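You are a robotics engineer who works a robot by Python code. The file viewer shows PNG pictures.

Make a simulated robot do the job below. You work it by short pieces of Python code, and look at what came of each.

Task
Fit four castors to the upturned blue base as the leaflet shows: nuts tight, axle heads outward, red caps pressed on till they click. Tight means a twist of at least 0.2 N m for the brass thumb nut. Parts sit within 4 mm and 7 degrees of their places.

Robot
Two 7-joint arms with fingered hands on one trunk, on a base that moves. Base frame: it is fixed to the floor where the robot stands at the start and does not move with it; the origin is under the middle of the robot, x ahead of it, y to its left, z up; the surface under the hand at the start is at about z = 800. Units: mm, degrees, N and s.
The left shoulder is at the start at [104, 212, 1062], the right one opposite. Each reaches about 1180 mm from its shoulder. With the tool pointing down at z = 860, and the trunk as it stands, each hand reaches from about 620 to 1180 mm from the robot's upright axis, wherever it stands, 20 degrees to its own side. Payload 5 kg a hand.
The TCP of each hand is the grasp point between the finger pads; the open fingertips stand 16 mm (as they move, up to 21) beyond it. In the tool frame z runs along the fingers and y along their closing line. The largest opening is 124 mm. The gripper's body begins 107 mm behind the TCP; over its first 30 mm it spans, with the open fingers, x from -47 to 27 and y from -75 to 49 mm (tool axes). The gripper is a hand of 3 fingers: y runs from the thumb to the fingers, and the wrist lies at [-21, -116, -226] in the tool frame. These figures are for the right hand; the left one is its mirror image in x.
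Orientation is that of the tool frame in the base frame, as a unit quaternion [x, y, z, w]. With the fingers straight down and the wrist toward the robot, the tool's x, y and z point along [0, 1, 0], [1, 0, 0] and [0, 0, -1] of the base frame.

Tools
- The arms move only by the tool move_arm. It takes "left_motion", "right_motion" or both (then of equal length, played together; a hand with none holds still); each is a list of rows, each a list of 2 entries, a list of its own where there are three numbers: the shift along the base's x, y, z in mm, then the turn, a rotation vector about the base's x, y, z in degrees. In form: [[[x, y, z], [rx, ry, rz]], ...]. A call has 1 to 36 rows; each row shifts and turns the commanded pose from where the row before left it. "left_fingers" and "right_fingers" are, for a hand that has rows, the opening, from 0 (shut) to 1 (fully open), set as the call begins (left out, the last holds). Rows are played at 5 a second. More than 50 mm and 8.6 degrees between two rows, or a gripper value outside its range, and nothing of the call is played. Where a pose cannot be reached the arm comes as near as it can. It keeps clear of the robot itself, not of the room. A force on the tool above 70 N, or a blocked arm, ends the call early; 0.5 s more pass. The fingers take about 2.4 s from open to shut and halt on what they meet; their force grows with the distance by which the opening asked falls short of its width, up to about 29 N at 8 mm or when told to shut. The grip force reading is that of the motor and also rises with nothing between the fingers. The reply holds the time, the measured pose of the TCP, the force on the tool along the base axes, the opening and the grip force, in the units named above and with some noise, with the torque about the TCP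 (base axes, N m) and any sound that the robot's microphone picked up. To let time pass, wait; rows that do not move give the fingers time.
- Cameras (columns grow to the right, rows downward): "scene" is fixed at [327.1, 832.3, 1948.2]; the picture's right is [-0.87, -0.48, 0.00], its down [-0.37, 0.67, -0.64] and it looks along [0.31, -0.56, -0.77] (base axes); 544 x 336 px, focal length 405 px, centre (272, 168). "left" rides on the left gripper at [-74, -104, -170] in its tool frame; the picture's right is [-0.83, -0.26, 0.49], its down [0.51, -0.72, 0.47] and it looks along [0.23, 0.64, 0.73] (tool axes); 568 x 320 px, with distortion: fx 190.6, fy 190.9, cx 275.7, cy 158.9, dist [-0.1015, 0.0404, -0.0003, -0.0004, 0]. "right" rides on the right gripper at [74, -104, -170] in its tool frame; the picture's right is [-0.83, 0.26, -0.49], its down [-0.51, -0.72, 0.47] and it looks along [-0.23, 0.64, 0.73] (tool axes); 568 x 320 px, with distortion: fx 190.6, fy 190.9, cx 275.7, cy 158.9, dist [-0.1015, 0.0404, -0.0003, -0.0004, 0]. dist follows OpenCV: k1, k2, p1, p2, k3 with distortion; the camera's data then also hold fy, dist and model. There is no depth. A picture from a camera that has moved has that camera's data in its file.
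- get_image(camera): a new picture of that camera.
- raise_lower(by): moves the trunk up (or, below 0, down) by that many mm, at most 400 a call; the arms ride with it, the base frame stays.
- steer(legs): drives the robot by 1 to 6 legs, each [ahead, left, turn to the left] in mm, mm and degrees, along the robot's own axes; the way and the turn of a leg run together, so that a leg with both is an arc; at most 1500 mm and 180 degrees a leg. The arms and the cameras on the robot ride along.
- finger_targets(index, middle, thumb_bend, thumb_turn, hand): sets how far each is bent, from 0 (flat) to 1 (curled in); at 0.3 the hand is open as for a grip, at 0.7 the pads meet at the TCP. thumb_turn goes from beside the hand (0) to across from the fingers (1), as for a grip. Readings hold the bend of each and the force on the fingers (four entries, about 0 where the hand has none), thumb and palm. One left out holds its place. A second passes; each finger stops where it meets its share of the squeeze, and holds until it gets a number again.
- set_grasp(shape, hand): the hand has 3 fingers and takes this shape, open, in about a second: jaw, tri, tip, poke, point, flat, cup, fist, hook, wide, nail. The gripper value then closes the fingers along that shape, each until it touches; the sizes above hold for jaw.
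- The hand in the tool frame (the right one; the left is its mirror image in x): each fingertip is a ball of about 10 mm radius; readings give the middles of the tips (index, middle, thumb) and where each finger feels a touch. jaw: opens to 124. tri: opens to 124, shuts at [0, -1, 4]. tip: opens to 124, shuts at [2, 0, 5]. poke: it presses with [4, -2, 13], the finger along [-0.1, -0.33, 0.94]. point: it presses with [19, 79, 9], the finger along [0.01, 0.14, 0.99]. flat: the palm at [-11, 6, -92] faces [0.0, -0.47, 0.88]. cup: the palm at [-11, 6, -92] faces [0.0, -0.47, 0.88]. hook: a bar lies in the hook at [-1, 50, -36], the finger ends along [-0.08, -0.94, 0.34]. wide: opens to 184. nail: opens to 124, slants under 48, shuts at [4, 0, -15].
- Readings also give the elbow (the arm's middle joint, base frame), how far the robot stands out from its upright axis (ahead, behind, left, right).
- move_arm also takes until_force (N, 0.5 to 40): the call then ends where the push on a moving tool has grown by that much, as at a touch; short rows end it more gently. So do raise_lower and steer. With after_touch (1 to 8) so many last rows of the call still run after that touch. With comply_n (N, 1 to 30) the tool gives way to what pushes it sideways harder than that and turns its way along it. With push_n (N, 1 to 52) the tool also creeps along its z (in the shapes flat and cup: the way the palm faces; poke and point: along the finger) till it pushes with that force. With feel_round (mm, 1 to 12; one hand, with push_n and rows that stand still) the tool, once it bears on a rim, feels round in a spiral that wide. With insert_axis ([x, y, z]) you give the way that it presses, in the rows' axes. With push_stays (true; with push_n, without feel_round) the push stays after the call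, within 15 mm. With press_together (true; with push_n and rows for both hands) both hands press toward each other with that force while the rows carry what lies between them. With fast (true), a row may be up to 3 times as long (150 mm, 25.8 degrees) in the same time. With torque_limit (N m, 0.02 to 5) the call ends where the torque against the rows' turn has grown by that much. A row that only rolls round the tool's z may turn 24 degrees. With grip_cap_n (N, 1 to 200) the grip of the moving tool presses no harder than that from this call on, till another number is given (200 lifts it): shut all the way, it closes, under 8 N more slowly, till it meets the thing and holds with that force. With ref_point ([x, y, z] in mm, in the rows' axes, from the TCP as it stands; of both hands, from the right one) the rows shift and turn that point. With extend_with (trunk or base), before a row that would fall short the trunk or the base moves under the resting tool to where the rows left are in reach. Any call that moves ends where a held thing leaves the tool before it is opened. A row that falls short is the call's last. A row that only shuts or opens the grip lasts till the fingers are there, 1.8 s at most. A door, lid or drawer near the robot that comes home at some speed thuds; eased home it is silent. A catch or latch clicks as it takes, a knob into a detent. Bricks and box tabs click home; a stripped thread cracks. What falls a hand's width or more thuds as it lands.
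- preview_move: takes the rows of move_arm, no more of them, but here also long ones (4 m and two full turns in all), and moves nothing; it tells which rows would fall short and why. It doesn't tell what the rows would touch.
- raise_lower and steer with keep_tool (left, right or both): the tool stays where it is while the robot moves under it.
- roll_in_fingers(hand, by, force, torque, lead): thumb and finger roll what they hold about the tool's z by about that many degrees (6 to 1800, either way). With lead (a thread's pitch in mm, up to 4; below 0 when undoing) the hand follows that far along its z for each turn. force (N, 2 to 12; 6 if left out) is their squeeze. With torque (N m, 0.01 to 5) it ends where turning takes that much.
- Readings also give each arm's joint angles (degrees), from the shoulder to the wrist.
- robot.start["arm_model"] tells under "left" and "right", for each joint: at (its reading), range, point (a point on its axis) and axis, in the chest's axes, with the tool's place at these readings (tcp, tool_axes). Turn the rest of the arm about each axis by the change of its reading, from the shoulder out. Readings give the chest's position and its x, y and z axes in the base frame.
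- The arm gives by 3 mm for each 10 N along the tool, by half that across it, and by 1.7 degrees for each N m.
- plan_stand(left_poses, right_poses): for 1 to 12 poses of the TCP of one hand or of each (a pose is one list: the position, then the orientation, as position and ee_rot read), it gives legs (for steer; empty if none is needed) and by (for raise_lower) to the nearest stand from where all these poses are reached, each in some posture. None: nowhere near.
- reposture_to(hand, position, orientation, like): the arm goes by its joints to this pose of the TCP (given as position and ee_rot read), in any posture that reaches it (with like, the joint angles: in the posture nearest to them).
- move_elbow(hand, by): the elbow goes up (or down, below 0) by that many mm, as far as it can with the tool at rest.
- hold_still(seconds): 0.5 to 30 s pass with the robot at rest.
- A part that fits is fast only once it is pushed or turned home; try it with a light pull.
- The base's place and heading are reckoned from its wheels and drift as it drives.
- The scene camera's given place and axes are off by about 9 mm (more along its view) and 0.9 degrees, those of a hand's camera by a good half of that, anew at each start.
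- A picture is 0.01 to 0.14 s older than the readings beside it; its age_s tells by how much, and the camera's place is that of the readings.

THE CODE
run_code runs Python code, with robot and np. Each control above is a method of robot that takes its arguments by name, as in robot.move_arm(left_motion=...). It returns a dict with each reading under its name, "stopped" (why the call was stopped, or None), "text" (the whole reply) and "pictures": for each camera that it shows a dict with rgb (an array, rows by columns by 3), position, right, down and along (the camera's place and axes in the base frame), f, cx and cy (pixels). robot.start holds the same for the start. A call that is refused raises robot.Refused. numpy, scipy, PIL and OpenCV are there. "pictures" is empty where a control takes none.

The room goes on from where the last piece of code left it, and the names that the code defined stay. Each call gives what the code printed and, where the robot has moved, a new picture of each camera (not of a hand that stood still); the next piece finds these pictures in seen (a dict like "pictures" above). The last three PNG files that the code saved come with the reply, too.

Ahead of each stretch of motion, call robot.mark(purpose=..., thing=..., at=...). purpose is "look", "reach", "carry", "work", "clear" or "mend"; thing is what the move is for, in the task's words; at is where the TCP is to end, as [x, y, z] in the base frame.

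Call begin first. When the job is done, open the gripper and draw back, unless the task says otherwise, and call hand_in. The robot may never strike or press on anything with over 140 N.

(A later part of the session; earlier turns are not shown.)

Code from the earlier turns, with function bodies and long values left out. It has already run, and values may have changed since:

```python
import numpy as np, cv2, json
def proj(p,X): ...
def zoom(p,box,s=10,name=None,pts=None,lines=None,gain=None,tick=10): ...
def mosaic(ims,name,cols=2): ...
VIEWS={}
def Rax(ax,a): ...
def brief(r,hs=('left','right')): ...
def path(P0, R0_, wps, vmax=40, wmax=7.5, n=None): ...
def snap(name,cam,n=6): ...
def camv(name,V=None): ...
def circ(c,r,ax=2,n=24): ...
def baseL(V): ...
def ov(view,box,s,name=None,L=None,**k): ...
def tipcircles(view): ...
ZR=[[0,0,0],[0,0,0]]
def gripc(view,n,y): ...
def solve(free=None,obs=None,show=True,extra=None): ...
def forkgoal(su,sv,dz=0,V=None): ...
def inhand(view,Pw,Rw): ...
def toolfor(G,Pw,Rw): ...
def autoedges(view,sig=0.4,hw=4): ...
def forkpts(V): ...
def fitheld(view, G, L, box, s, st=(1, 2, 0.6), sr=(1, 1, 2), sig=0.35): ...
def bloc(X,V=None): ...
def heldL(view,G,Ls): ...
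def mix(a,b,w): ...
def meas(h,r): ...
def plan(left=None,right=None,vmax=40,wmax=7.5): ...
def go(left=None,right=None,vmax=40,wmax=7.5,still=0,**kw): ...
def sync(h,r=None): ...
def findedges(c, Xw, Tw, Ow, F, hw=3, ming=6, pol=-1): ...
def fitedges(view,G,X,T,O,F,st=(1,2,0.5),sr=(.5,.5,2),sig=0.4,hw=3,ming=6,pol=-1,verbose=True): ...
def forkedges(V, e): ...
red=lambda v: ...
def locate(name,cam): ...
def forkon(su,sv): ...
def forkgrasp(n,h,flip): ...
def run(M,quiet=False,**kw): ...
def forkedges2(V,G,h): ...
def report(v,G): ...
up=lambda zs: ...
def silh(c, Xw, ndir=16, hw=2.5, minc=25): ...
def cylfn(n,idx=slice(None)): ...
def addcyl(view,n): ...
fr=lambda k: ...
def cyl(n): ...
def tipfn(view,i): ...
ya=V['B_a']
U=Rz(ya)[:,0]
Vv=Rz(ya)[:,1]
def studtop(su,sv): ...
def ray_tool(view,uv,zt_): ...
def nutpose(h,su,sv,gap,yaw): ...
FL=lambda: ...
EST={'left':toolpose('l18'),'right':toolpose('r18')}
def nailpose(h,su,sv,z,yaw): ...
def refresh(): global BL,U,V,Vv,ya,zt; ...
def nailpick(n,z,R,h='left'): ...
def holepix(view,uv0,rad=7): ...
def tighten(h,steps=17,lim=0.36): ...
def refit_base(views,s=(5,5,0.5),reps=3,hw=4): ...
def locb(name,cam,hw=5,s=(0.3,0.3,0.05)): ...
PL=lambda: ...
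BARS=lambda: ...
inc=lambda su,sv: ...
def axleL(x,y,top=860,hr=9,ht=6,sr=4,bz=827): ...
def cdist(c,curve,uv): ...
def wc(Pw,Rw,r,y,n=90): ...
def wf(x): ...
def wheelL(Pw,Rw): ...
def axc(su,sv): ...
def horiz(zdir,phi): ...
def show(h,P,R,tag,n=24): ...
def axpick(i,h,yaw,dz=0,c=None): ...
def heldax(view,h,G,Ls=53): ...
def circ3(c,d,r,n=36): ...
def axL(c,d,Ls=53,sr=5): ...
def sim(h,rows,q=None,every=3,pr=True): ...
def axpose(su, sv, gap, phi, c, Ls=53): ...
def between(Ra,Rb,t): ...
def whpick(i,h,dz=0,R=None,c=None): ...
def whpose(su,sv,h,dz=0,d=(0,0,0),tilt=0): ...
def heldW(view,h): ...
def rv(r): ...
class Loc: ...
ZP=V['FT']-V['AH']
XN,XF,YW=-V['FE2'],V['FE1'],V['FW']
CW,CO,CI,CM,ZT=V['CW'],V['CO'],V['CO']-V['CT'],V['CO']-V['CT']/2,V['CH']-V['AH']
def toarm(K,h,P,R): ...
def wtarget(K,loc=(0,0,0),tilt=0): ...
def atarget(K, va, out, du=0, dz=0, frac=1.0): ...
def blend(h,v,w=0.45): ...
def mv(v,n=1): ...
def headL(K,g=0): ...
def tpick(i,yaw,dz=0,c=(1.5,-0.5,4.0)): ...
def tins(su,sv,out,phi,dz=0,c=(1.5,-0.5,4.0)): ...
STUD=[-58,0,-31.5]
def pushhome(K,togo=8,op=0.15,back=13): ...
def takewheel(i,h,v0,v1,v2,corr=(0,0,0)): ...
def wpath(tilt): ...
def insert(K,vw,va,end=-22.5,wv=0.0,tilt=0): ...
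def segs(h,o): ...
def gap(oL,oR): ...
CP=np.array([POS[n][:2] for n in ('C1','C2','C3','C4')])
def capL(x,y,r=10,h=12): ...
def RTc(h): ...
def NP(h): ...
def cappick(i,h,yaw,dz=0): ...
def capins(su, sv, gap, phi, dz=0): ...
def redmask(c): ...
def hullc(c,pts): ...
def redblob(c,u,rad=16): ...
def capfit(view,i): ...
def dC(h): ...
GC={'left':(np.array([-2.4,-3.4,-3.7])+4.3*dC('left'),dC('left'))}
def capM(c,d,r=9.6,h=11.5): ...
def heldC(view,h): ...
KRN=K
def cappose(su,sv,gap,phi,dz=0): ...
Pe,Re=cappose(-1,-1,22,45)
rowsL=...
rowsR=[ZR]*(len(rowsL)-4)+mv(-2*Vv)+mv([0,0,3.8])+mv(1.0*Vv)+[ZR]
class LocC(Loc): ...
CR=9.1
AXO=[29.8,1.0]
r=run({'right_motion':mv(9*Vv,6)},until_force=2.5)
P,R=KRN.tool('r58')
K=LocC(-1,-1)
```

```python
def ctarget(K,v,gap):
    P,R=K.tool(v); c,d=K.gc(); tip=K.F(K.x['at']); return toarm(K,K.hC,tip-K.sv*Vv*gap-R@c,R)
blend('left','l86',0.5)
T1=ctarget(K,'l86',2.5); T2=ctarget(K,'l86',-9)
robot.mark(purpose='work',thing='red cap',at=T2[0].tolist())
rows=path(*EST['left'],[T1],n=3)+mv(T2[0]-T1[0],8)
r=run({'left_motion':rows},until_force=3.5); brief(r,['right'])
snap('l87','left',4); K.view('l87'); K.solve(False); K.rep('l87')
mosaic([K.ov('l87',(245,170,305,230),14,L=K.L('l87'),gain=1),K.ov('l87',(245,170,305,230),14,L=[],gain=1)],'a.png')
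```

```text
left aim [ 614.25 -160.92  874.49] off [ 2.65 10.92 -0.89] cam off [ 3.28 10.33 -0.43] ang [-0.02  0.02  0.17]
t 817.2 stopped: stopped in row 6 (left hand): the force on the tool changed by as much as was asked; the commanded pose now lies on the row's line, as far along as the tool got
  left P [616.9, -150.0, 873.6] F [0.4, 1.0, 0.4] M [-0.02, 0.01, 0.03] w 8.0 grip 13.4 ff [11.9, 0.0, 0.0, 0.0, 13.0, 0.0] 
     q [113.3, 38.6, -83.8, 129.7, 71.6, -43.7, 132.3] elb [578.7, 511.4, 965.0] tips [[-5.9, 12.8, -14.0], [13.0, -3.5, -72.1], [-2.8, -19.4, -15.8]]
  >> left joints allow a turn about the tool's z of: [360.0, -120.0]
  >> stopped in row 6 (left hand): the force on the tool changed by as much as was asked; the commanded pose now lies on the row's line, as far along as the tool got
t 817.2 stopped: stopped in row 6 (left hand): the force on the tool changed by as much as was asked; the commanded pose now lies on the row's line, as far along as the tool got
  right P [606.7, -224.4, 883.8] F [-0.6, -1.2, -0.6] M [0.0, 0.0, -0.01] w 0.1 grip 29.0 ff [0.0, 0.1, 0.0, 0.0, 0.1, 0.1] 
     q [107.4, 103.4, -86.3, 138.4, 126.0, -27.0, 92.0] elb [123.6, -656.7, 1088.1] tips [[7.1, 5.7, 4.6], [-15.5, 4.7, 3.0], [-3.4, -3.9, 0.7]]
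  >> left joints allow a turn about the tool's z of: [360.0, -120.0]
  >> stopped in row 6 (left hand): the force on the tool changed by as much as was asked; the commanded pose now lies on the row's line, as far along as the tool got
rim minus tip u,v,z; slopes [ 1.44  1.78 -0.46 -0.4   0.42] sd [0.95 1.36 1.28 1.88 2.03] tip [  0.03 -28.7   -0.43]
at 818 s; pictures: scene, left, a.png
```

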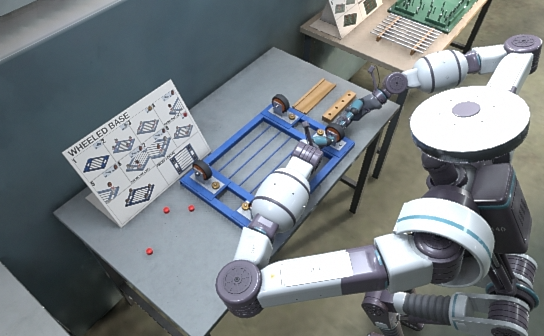

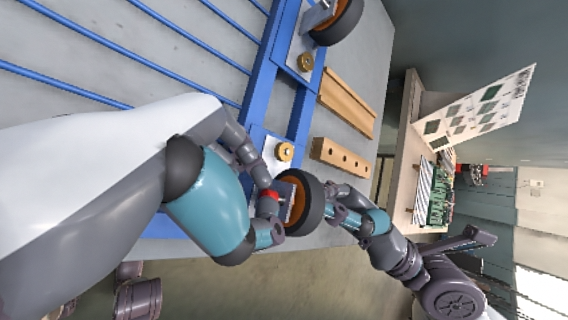

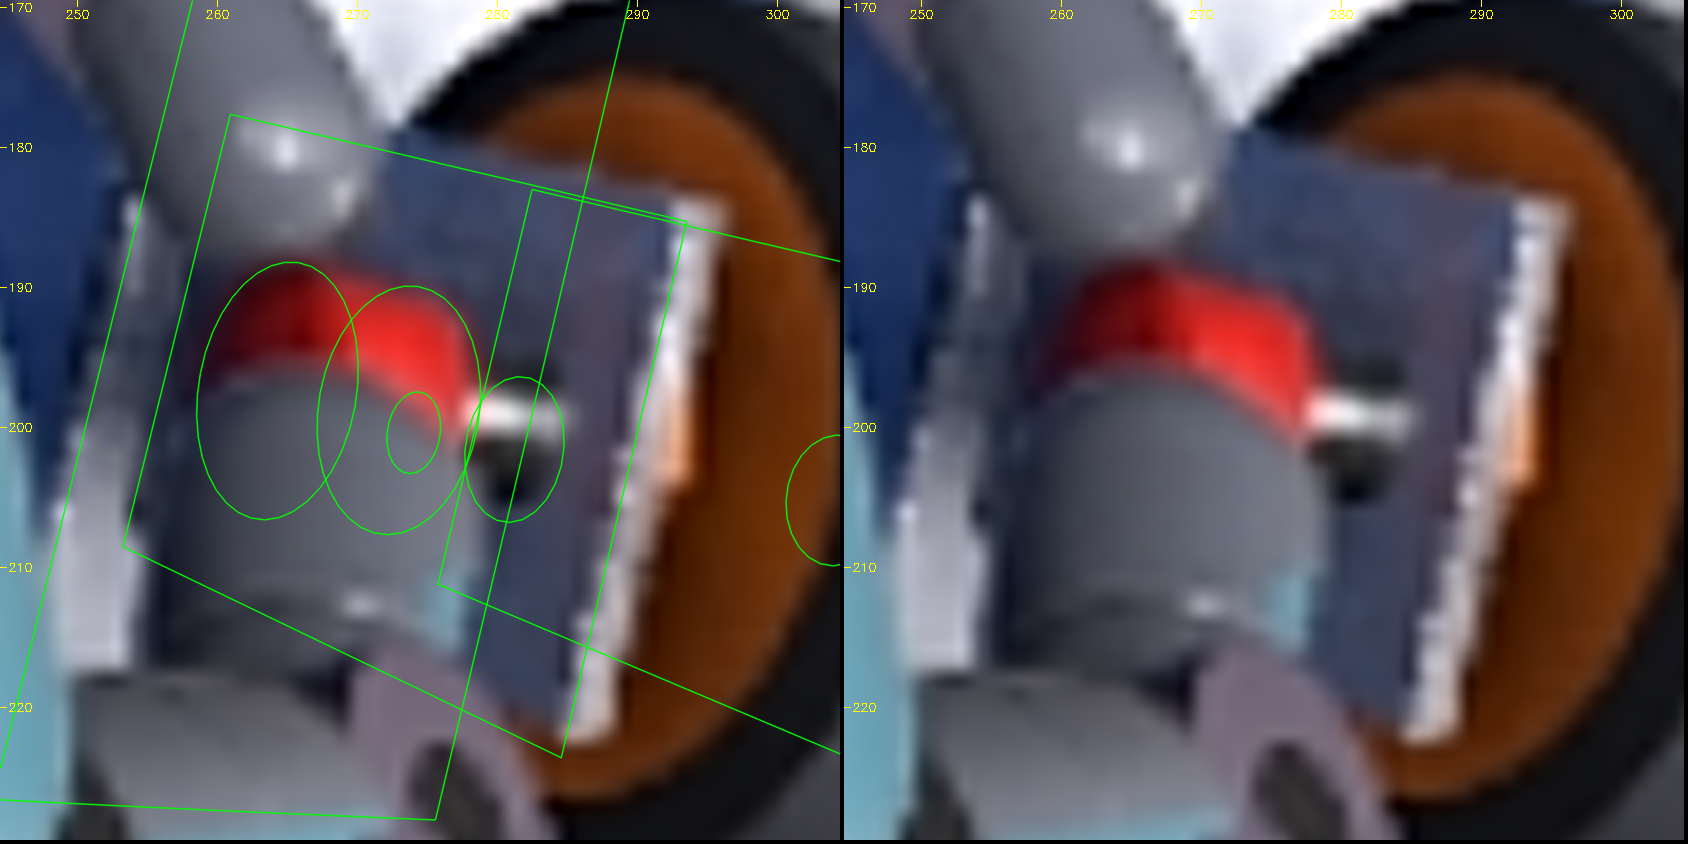

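```python
rows=mv(1.5*Vv+[0,0,1.0]-0.3*U)+mv([0,0,1.1]-0.3*U)+mv(-12*Vv,9)
P1=EST['left'][0].copy()
r=run({'left_motion':rows},until_force=3.5); brief(r,['right']); print('moved',K.R.T@(EST['left'][0]-P1))
snap('l88','left',4); K.view('l88'); K.solve(False); K.rep('l88')
mosaic([K.ov('l88',(245,170,305,230),14,L=K.L('l88'),gain=1),K.ov('l88',(245,170,305,230),14,L=[],gain=1)],'a.png')
```

```text
left aim [ 614.76 -160.52  875.93] off [2.84 8.92 0.87] cam off [1.91 7.98 0.27] ang [-0.01  0.06  0.04]
t 820.3 stopped: stopped in row 7 (left hand): the force on the tool changed by as much as was asked; the commanded pose now lies on the row's line, as far along as the tool got
  left P [617.6, -151.6, 876.8] F [0.8, 0.9, 0.1] M [0.0, -0.02, 0.02] w 8.1 grip 12.8 ff [12.2, 0.1, 0.0, 0.0, 13.2, 0.0] 
     q [113.3, 38.5, -83.5, 129.7, 71.7, -44.0, 132.4] elb [578.1, 512.5, 966.7] tips [[-5.5, 11.8, -14.2], [13.0, -3.5, -72.1], [-2.8, -19.4, -15.8]]
  >> left joints allow a turn about the tool's z of: [360.0, -120.0]
  >> stopped in row 7 (left hand): the force on the tool changed by as much as was asked; the commanded pose now lies on the row's line, as far along as the tool got
t 820.3 stopped: stopped in row 7 (left hand): the force on the tool changed by as much as was asked; the commanded pose now lies on the row's line, as far along as the tool got
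  right P [609.3, -226.0, 883.6] F [-0.3, -0.5, -0.3] M [0.0, 0.02, 0.02] w 0.1 grip 28.7 ff [0.0, 0.0, 0.1, 0.1, 0.0, 0.1] 
     q [107.5, 103.5, -86.4, 138.4, 126.2, -27.1, 91.7] elb [122.6, -660.0, 1087.1] tips [[7.1, 5.7, 4.6], [-15.5, 4.7, 3.0], [-3.4, -3.9, 0.7]]
  >> left joints allow a turn about the tool's z of: [360.0, -120.0]
  >> stopped in row 7 (left hand): the force on the tool changed by as much as was asked; the commanded pose now lies on the row's line, as far along as the tool got
moved [ 0.24 -1.76  2.67]
rim minus tip u,v,z; slopes [ 0.95 -0.31  1.79 -0.39  0.36] sd [0.95 1.36 1.28 1.88 2.03] tip [  0.03 -28.7   -0.43]
at 821 s; pictures: scene, a.png
```

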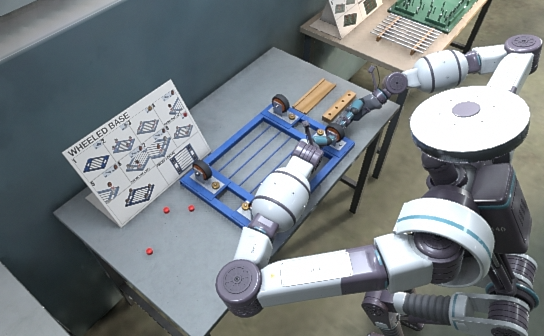

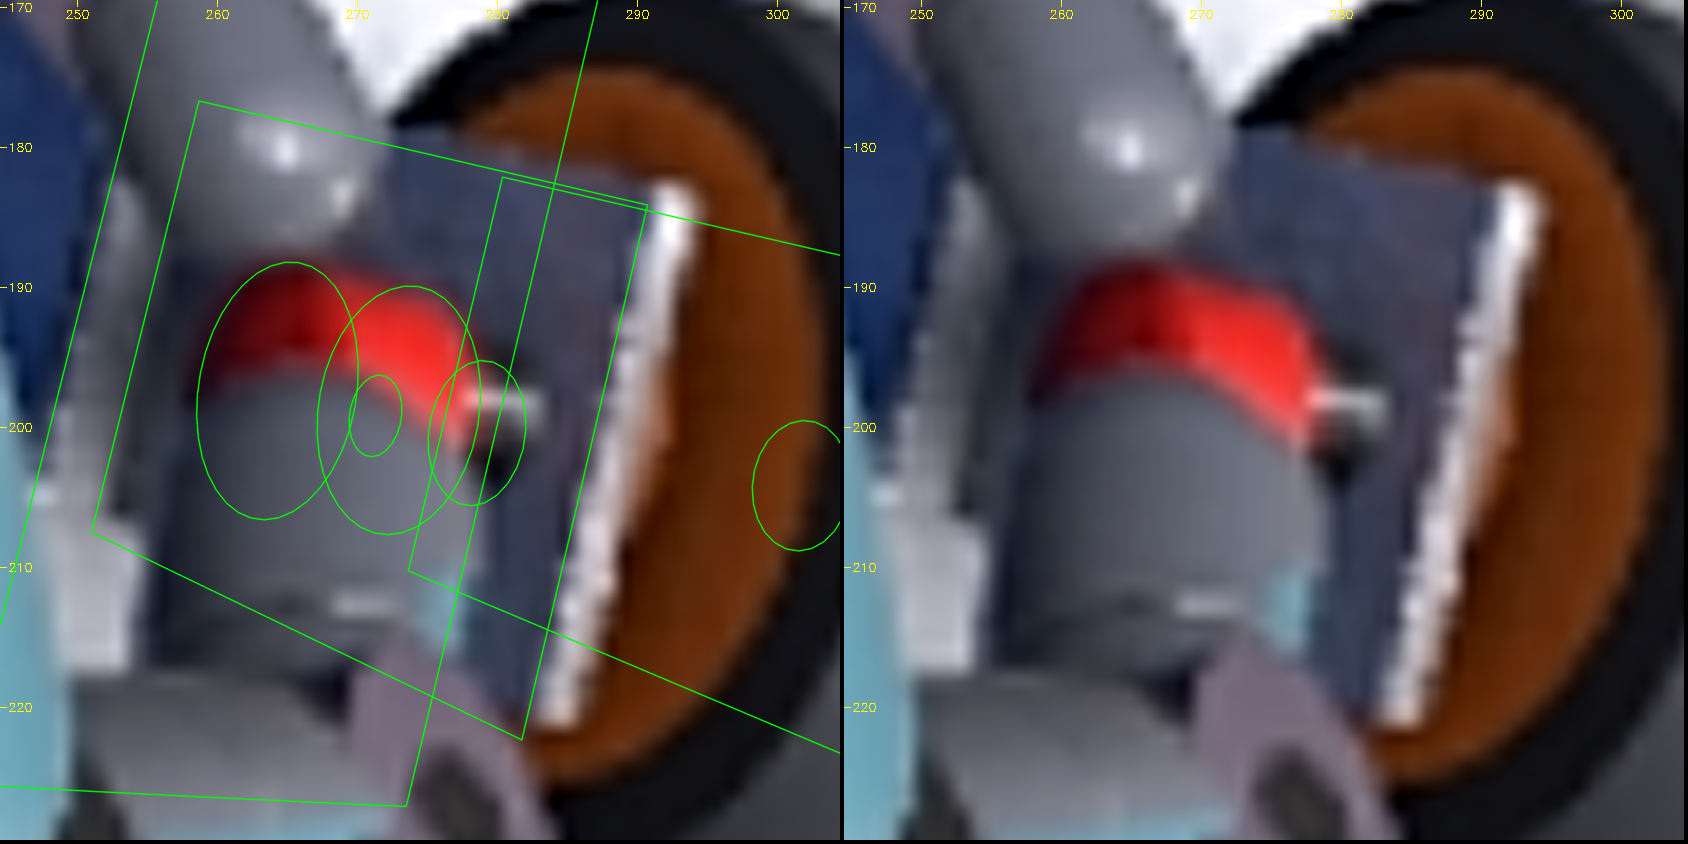

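```python
r=run({'right_motion':[ZR]*6},push_n=9,push_stays=True); brief(r,['left']); print(r.get('right_touch'),r.get('left_touch'),r['left_mean force'],r['right_mean force'])
snap('l89','left',4); K.view('l89'); K.solve(False); K.rep('l89')
mosaic([K.ov('l89',(245,170,305,230),14,L=K.L('l89'),gain=1),K.ov('l89',(245,170,305,230),14,L=[],gain=1)],'a.png')
```

```text
right aim [ 607.93 -223.89  883.72] off [ 0.27  1.09 -0.32] cam off [ 0.27 -0.24  1.1 ] ang [-0.06 -0.08 -0.03]
t 823.0 stopped: None
  right P [608.2, -222.8, 883.4] F [-2.0, -9.2, 1.3] M [0.03, -0.01, 0.09] w 0.1 grip 29.0 ff [0.0, 0.0, 0.1, 0.0, 0.1, 0.0] 
     q [107.1, 103.2, -86.1, 138.5, 125.6, -26.8, 92.5] elb [125.2, -658.7, 1089.4] tips [[7.1, 5.7, 4.6], [-15.5, 4.7, 3.0], [-3.4, -3.9, 0.7]]
  >> right joints allow a turn about the tool's z of: [100.0, -50.0]
t 823.0 stopped: None
  left P [616.4, -150.4, 875.5] F [1.0, 5.0, -1.0] M [-0.05, 0.01, 0.03] w 8.2 grip 13.4 ff [12.6, 0.1, 0.1, 0.1, 14.5, 0.1] 
     q [113.3, 38.7, -83.4, 129.8, 71.8, -44.0, 132.3] elb [581.0, 514.7, 964.6] tips [[-5.5, 11.8, -14.2], [13.0, -3.5, -72.1], [-2.7, -18.8, -16.3]]
  >> right joints allow a turn about the tool's z of: [100.0, -50.0]
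None [[-0.4, 5.8, -6.0], None, [0.6, -11.3, -6.2]] [0.53, 4.65, -0.32] [-1.93, -6.69, 0.32]
rim minus tip u,v,z; slopes [ 0.86  1.43  1.58 -0.26  0.48] sd [0.95 1.36 1.28 1.88 2.03] tip [  0.03 -28.7   -0.43]
at 823 s; pictures: scene, a.png
```

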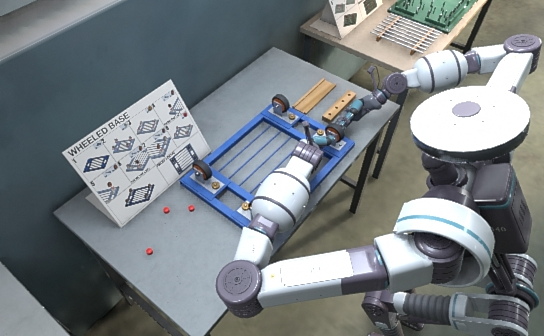

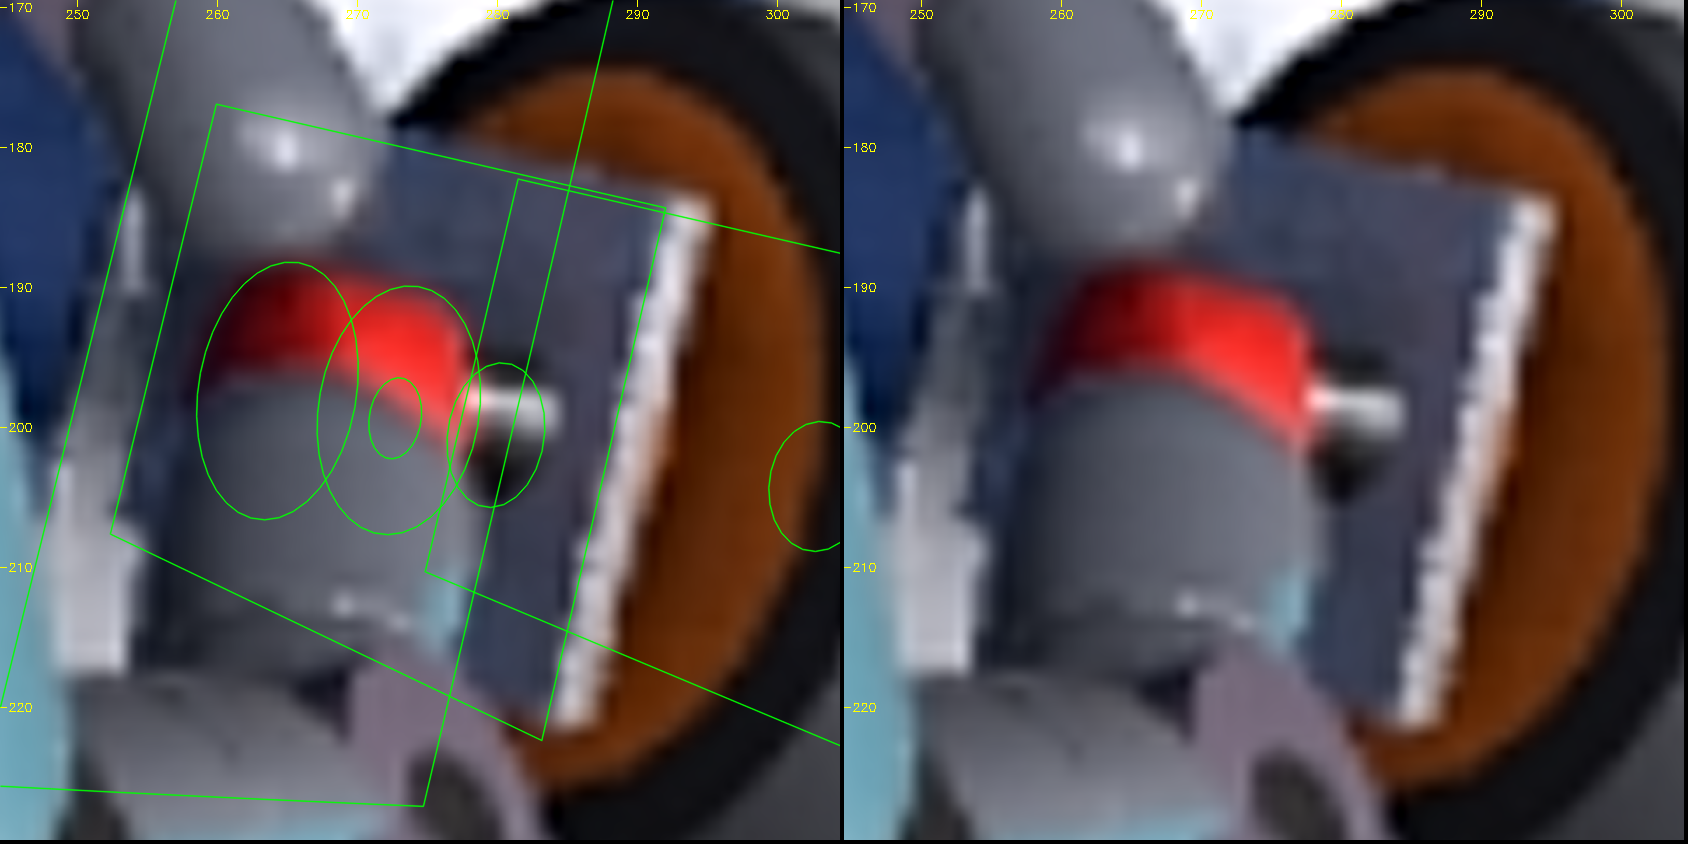

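```python
P1=EST['left'][0].copy()
r=run({'left_motion':[ZR]*6},left_fingers=0,grip_cap_n=20,push_n=9,feel_round=3,insert_axis=(-Vv).tolist()); brief(r,['right']); print(r.get('left_touch'),r['left_mean force'],r['right_mean force']); print('moved',K.R.T@(EST['left'][0]-P1))
snap('l90','left',4); K.view('l90'); K.solve(False); K.rep('l90')
mosaic([K.ov('l90',(245,170,305,230),14,L=K.L('l90'),gain=1),K.ov('l90',(245,170,305,230),14,L=[],gain=1)],'a.png')
```

```text
left aim [ 617.14 -152.07  876.5 ] off [ 0.96 -8.73 -1.2 ] cam off [-0.45 -7.47 -0.97] ang [ 0.17  0.04 -0.59]
t 832.8 stopped: stopped in row 6 (left hand): it sank and bears again, or is held from two sides; the commanded pose is now the measured one
  left P [618.1, -160.8, 875.3] F [0.0, 3.2, -0.2] M [-0.03, 0.03, -0.02] w 8.0 grip 20.0 ff [17.5, 0.0, 0.1, 0.1, 19.5, 0.0] 
     q [112.7, 37.3, -82.8, 129.0, 71.8, -44.7, 131.9] elb [584.4, 501.4, 956.4] tips [[-6.8, 12.5, -14.5], [13.0, -3.5, -72.1], [-3.1, -19.4, -15.8]]
  >> left joints allow a turn about the tool's z of: [360.0, -120.0]
  >> the left tool went since the first touch: [0.0, -9.3, 0.0]
  >> heard: snap
  >> stopped in row 6 (left hand): it sank and bears again, or is held from two sides; the commanded pose is now the measured one
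t 832.8 stopped: stopped in row 6 (left hand): it sank and bears again, or is held from two sides; the commanded pose is now the measured one
  right P [608.5, -222.7, 883.5] F [-2.2, -8.2, 0.5] M [-0.02, 0.02, 0.07] w 0.1 grip 29.5 ff [0.0, 0.0, 0.1, 0.0, 0.0, 0.0] 
     q [107.0, 103.2, -86.0, 138.5, 125.5, -26.8, 92.5] elb [125.5, -656.6, 1085.0] tips [[7.1, 5.7, 4.6], [-15.5, 4.7, 3.0], [-3.4, -3.9, 0.7]]
  >> left joints allow a turn about the tool's z of: [360.0, -120.0]
  >> the left tool went since the first touch: [0.0, -9.3, 0.0]
  >> heard: snap
  >> stopped in row 6 (left hand): it sank and bears again, or is held from two sides; the commanded pose is now the measured one
[[-1.8, 5.8, -6.3], None, [-0.3, -12.7, -6.1]] [0.12, 3.74, -0.23] [-1.95, -8.94, 0.78]
moved [ 1.69 -7.92 -1.09]
rim minus tip u,v,z; slopes [ 2.17 -7.21  1.03  0.26  0.51] sd [0.95 1.36 1.28 1.88 2.03] tip [  0.03 -28.7   -0.43]
at 833 s; pictures: scene, left, a.png
```

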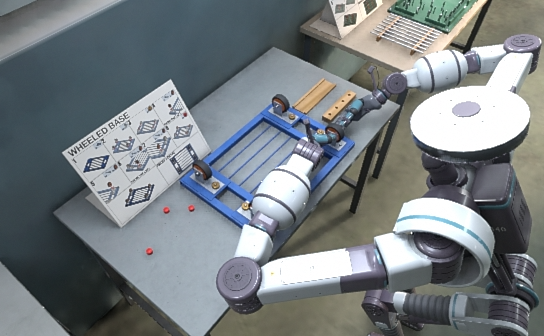

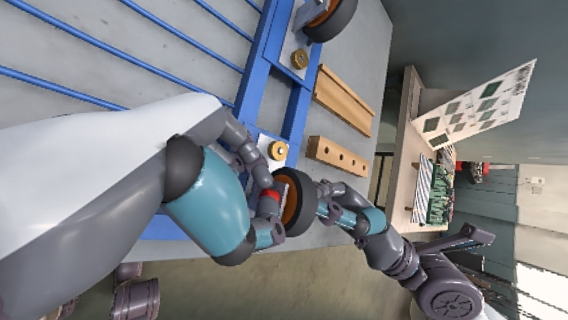

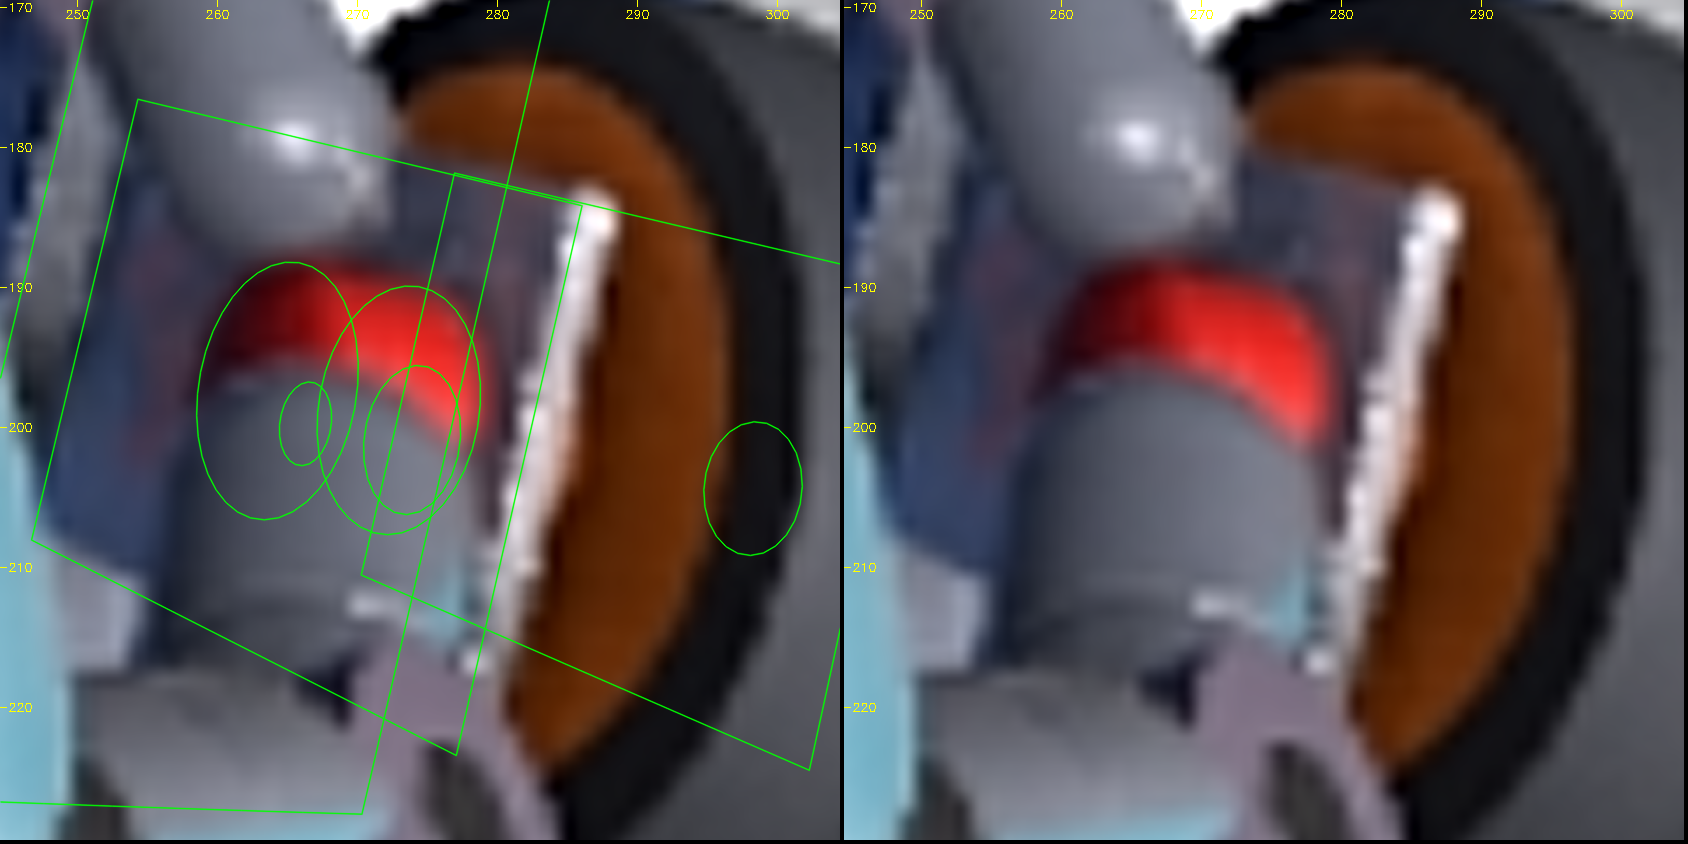

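```python
P1=EST['left'][0].copy()
r=run({'left_motion':mv(2.4*Vv,3)+[ZR]*2}); print(r['left_mean force'],r['right_mean force'],r.get('left_touch')); print('moved',K.R.T@(np.array(r['left_position'])-P1))
snap('l91','left',4)
mosaic([zoom(camv(v),(245,170,305,230),12,gain=1) for v in ('l90','l91')],'a.png')
```

```text
left aim [ 617.82 -157.81  875.41] off [-1.12 -0.39 -0.41] cam off [-0.9  -0.45  0.42] ang [ 0.04 -0.09  0.09]
t 836.3 stopped: None
  left P [616.7, -158.2, 875.0] F [-3.0, 1.8, -0.7] M [-0.01, -0.05, -0.01] w 7.1 grip 20.2 ff [15.1, 0.0, 0.0, 0.0, 17.7, 0.1] 
     q [112.7, 37.5, -82.8, 129.1, 71.8, -44.6, 131.8] elb [584.3, 507.4, 958.7] tips [[-7.7, 11.9, -13.6], [13.0, -3.5, -72.1], [-3.1, -18.4, -15.1]]
  >> left joints allow a turn about the tool's z of: [360.0, -120.0]
[-2.21, 1.48, -1.42] [-1.77, -8.05, 0.27] [[-1.9, 6.1, -6.2], None, [-0.9, -11.7, -5.9]]
moved [-1.03  1.82 -0.41]
at 837 s; pictures: scene, a.png
```

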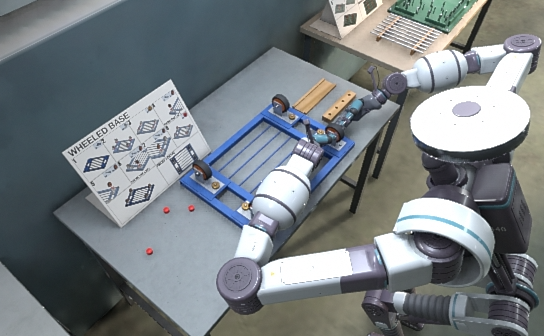

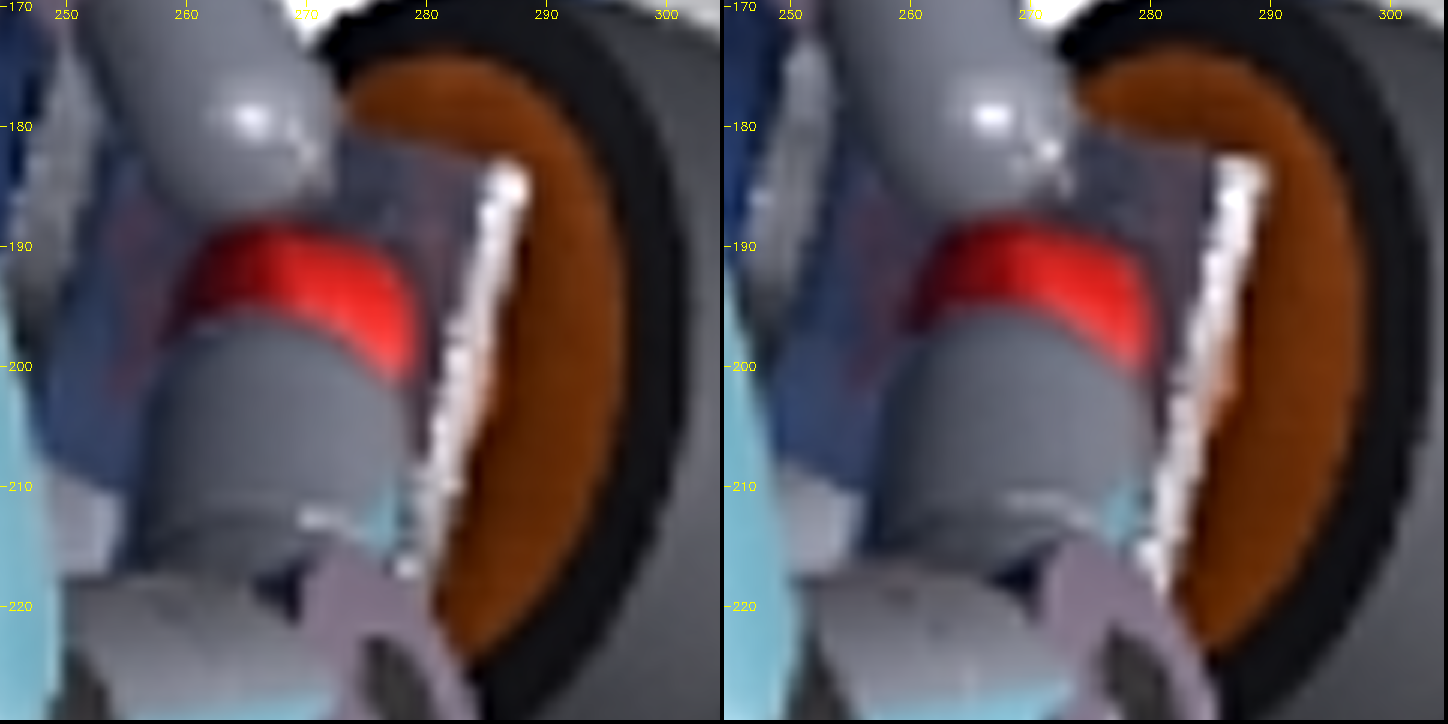

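```python
r=run({'left_motion':mv(2.7*Vv,3)+[ZR]*2}); print(r['left_mean force'],r['right_mean force'],r.get('left_touch')); print('moved',K.R.T@(np.array(r['left_position'])-P1))
snap('l92','left',4)
mosaic([zoom(camv(v),(245,170,305,230),12,gain=1) for v in ('l90','l92')],'a.png')
```

```text
left aim [ 618.07 -155.26  875.52] off [-2.07 -1.84  0.48] cam off [-1.57 -2.93 -0.98] ang [-0.   -0.02 -0.01]
t 841.8 stopped: None
  left P [616.0, -157.1, 876.0] F [-4.4, -4.0, -0.2] M [-0.01, -0.05, -0.01] w 5.3 grip 19.9 ff [14.8, 0.1, 0.1, 0.1, 17.5, 0.0] 
     q [112.6, 37.7, -82.7, 129.2, 72.0, -44.6, 131.4] elb [580.7, 507.4, 961.1] tips [[-7.6, 12.9, -13.1], [13.0, -3.5, -72.1], [-5.2, -17.9, -15.2]]
  >> left joints allow a turn about the tool's z of: [360.0, -120.0]
[-3.25, -4.28, -0.72] [0.37, -8.07, 0.75] [[-2.0, 5.3, -5.1], None, [0.4, -10.9, -4.6]]
moved [-1.92  2.78  0.59]
at 842 s; pictures: scene, a.png
```

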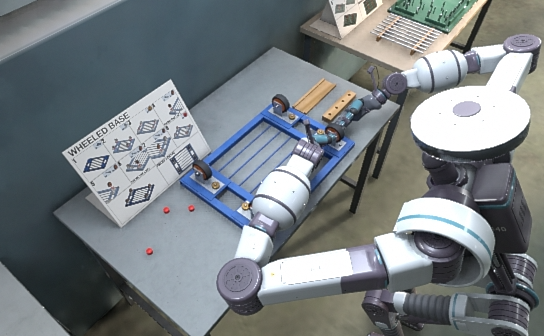

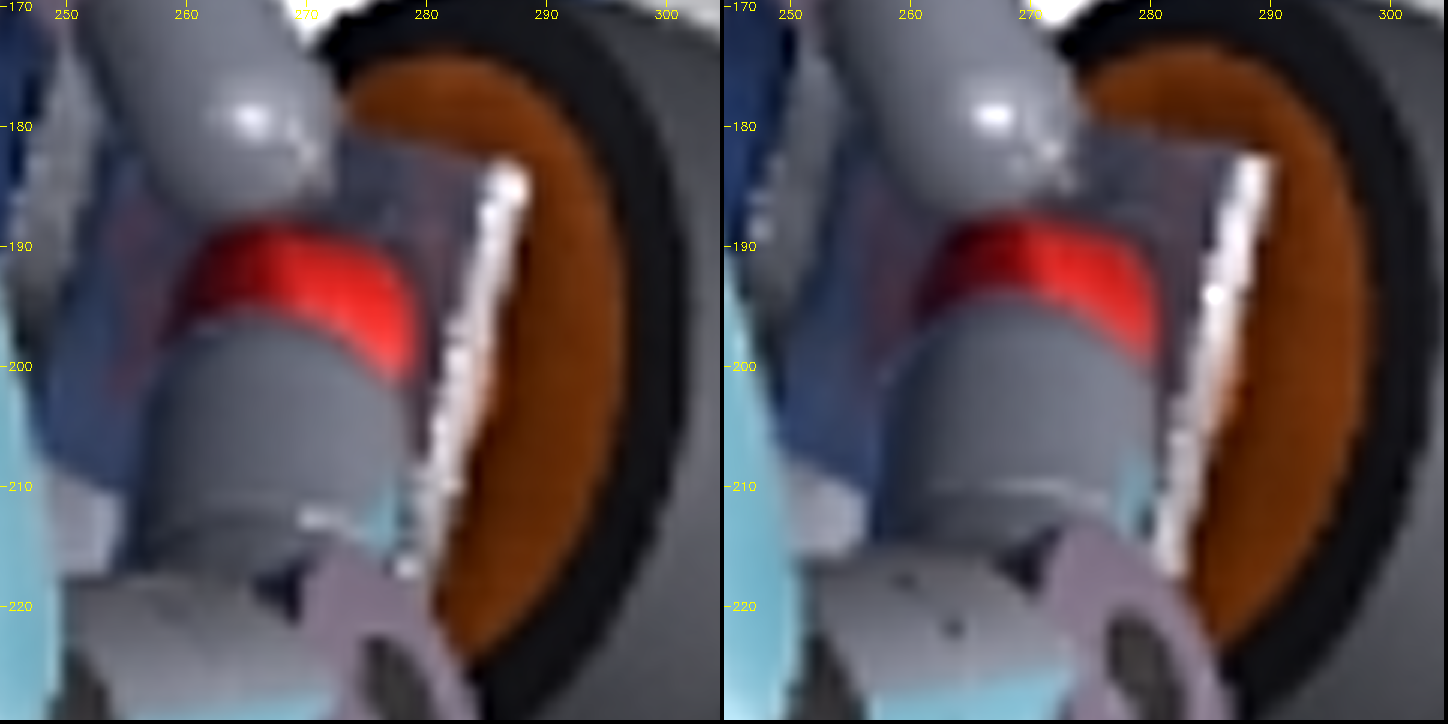

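```python
def backpose(su,sv,gap,phi=62,tilt=0):
    h='left' if sv>0 else 'right'; R=Rax(U,sv*tilt)@horiz(-sv*Vv,phi); c=np.array([4.6 if h=='left' else -4.6,0.6,13.7])
    return axc(su,sv)+sv*Vv*(CO+8+gap)-R@c,R
Pb,Rb=backpose(1,-1,6,tilt=8); print(Rb[:,2])
CP[2]=CP[2]+[-0.6,-0.5]
P0,R0l=EST['left']; P1,R1=EST['right']; Ph,Rh=cappick(2,'left',ya-10,40)
rowsL=[ZR]*2+path(P0,R0l,[(P0+22*Vv+[0,0,3],R0l),(P0+[45,130,70],between(R0l,Rh,0.2)),(np.array([810,240,965.]),between(R0l,Rh,0.7)),(Ph+[-25,-55,50],between(R0l,Rh,0.96)),(Ph,Rh)],vmax=42)
rowsR=path(P1,R1,[(P1-14*Vv+[0,0,4],R1),(P1-24*Vv+45*U+[0,0,32],between(R1,Rb,0.5)),(Pb-16*Vv-50*U+[0,0,28],Rb),(Pb-6*Vv,Rb),(Pb,Rb)],vmax=24)
rowsR+=[ZR]*(len(rowsL)-len(rowsR)); print(len(rowsL),len(rowsR))
oL=sim('left',rowsL); oR=sim('right',rowsR,every=5); pv=robot.preview_move(left_motion=rowsL,right_motion=rowsR)['text']; print(pv); assert 'every row' in pv and Rb[2,2]<0 and len(rowsL)==len(rowsR)
robot.mark(purpose='reach',thing='red cap',at=cappick(2,'left',ya-10)[0].tolist())
r=run({'left_motion':rowsL+[ZR],'right_motion':rowsR+[ZR]},left_fingers=0.27,grip_cap_n=200)
snap('l93','left'); snap('r59','right'); CP[2]=capfit('l93',2)
KB=Loc(1,-1)
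mosaic([ov('l93',(255,160,335,240),9,L=capL(*CP[2],r=9.2,h=11.5)),KB.ov('r59',(220,150,320,250),7,L=KB.lines()+headL(KB),gain=1)],'a.png')
```

```text
[ 0.18  0.97 -0.14]
23 23
0 [ 618. -156.  875.] q [113.  38. -83. 129.  72. -44. 131.] e 0.0 elb [580. 506. 961.] wr [617.  67. 998.] tip [ 594. -207.  861.]
3 [ 629. -107.  890.] q [116.  43. -82. 130.  81. -47. 121.] e 0.0 elb [558. 543. 992.] wr [ 630.  108. 1027.] tip [ 604. -156.  872.]
6 [669. -11. 947.] q [127.  50. -80. 126.  96. -61.  99.] e 0.0 elb [ 530.  582. 1063.] wr [ 668.  166. 1129.] tip [643. -51. 914.]
9 [725.  92. 959.] q [132.  54. -80. 119.  96. -73.  77.] e 0.0 elb [ 503.  604. 1092.] wr [ 707.  221. 1178.] tip [702.  66. 912.]
12 [787. 198. 964.] q [136.  57. -82. 113.  89. -79.  56.] e 0.0 elb [ 481.  620. 1106.] wr [ 739.  274. 1203.] tip [771. 188. 910.]
15 [842. 303. 956.] q [136.  61. -84. 109.  80. -78.  37.] e 0.0 elb [ 453.  641. 1102.] wr [ 763.  338. 1195.] tip [834. 305. 898.]
18 [892. 407. 913.] q [133.  65. -86. 104.  71. -70.  21.] e 0.0 elb [ 423.  660. 1083.] wr [ 784.  411. 1144.] tip [893. 419. 856.]
21 [930. 488. 854.] q [128.  68. -89.  99.  65. -59.  11.] e 0.0 elb [ 405.  670. 1062.] wr [ 803.  476. 1074.] tip [936. 506. 799.]
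22 [934. 499. 842.] q [127.  68. -90.  98.  64. -57.  10.] e 0.3 elb [ 404.  671. 1059.] wr [ 806.  485. 1062.] tip [941. 517. 788.]
0 [ 606. -235.  887.] q [108. 104. -86. 138. 128. -28.  90.] e 0.6 elb [ 116. -656. 1088.] wr [ 487. -440.  978.] tip [ 618. -178.  887.]
5 [ 691. -266.  916.] q [109.  96. -77. 127. 123. -40.  99.] e 0.4 elb [ 185. -663. 1069.] wr [ 579. -464. 1028.] tip [ 702. -209.  911.]
10 [ 799. -280.  912.] q [111.  83. -75. 112. 119. -47. 101.] e 0.4 elb [ 285. -654. 1041.] wr [ 689. -474. 1034.] tip [ 809. -224.  904.]
15 [ 854. -273.  884.] q [110.  76. -76. 104. 118. -47.  99.] e 0.1 elb [ 337. -640. 1022.] wr [ 744. -467. 1006.] tip [ 864. -217.  876.]
20 [ 854. -273.  884.] q [110.  76. -76. 104. 118. -47.  99.] e 0.1 elb [ 337. -640. 1022.] wr [ 744. -467. 1006.] tip [ 864. -217.  876.]
22 [ 854. -273.  884.] q [110.  76. -76. 104. 118. -47.  99.] e 0.1 elb [ 337. -640. 1022.] wr [ 744. -467. 1006.] tip [ 864. -217.  876.]
every row is in reach
left fingertips at the last pose, as now bent (base frame): [[942.0, 485.0, 853.0], [928.0, 490.0, 914.0], [914.0, 497.0, 855.0]]
right fingertips at the last pose, as now bent (base frame): [[864.0, -266.0, 881.0], [844.0, -265.0, 871.0], [851.0, -267.0, 885.0]]
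left aim [934.37 498.84 842.37] off [ 0.13  1.36 -1.67] cam off [0.23 1.24 0.24] ang [0.03 0.04 0.15]
right aim [ 853.78 -273.29  883.76] off [ 0.92  2.69 -2.06] cam off [ 2.36  4.21 -1.18] ang [-0.01 -0.12  0.02]
t 849.6 stopped: None
  left P [934.5, 500.2, 840.7] F [0.0, -0.3, -0.2] M [0.0, 0.03, 0.0] w 34.5 grip 0.0 ff [0.0, 0.0, 0.0, 0.0, 0.0, 0.0] 
     q [127.7, 68.2, -89.5, 97.7, 64.4, -57.1, 10.0] elb [405.2, 672.0, 1056.3] tips [[-3.8, 26.6, -15.2], [12.8, -4.1, -56.6], [-3.1, -27.5, -16.3]]
  right P [854.7, -270.6, 881.7] F [-0.5, -0.5, 0.8] M [0.0, -0.01, 0.01] w 0.1 grip 29.2 ff [0.1, 0.0, 0.1, 0.0, 0.0, 0.0] 
     q [111.1, 76.5, -76.8, 104.7, 117.8, -46.7, 99.0] elb [341.2, -639.4, 1023.0] tips [[7.1, 5.7, 4.6], [-15.5, 4.7, 3.0], [-3.4, -3.9, 0.7]]
  >> left joints allow a turn about the tool's z of: [170.0, -160.0]
  >> right joints allow a turn about the tool's z of: [110.0, -40.0]
  >> heard: pop
cap 2 [0.74 0.6 ] area ratio 0.98
at 851 s; pictures: scene, right, left, a.png
```

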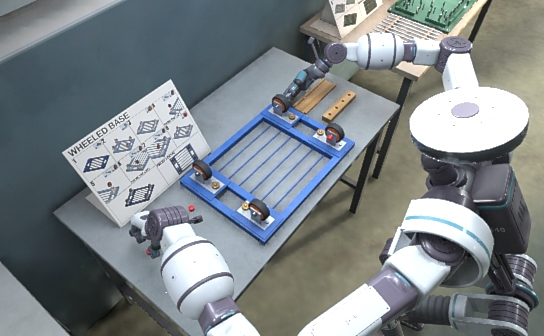

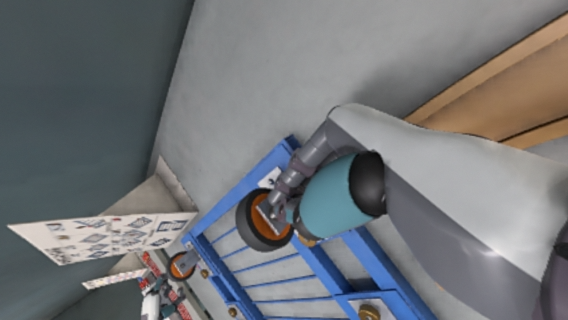

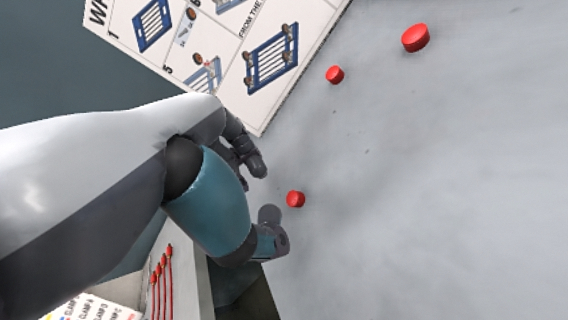

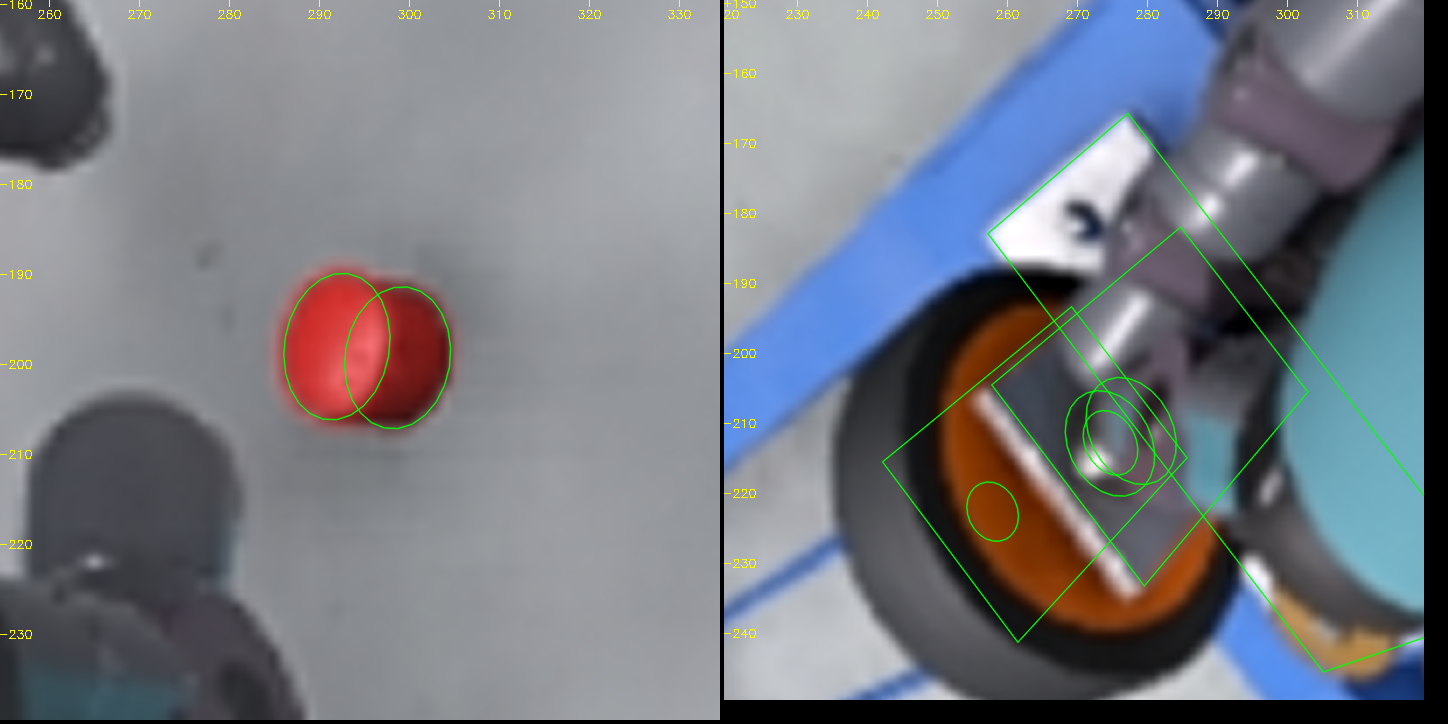

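```python
snap('s31','scene',16); C=axc(-1,-1); c=camv('s31'); u=proj(c,C)
Lc=capM(C+Vv*(CO+0.7),-Vv,r=9.1)
a=ov('s31',(u[0]-22,u[1]-22,u[0]+22,u[1]+22),18,L=Lc+[circ3(C+Vv*CO,Vv,5),circ3(C,Vv,37.5)]); b=ov('s31',(u[0]-22,u[1]-22,u[0]+22,u[1]+22),18,L=[],gain=1)
mosaic([a,b],'a.png'); print(proj(camv('r59'),C),proj(camv('l93'),C)); zoom(c,(150,60,400,260),6,'b.png'); print(r['text'][-600:])
```

```text
[400.76 397.9 ] [-10000. -10000.]
.1, 0.0, 0.1, 0.0, 0.0, 0.0]
right_fingertips: [[7.1, 5.7, 4.6], [-15.5, 4.7, 3.0], [-3.4, -3.9, 0.7]]
right_joint angles: [111.1, 76.5, -76.8, 104.7, 117.8, -46.7, 99.0]
right_elbow: [341.2, -639.4, 1023.0]
left joints allow a turn about the tool's z of: [170.0, -160.0]
right joints allow a turn about the tool's z of: [110.0, -40.0]
trunk travel left (down, up): [-247.0, 317.0]
robot x, y, heading: [89.9, 27.8, 0.0]
stands out: [916.0, 301.0, 721.0, 749.0]
chest position: [179.6, 29.0, 1067.8]
chest axes: [[0.7915, 0.0018, -0.6112], [-0.0021, 1.0, 0.0002], [0.6112, 0.0012, 0.7915]]
heard: pop
at 856 s; pictures: a.png, b.png
```

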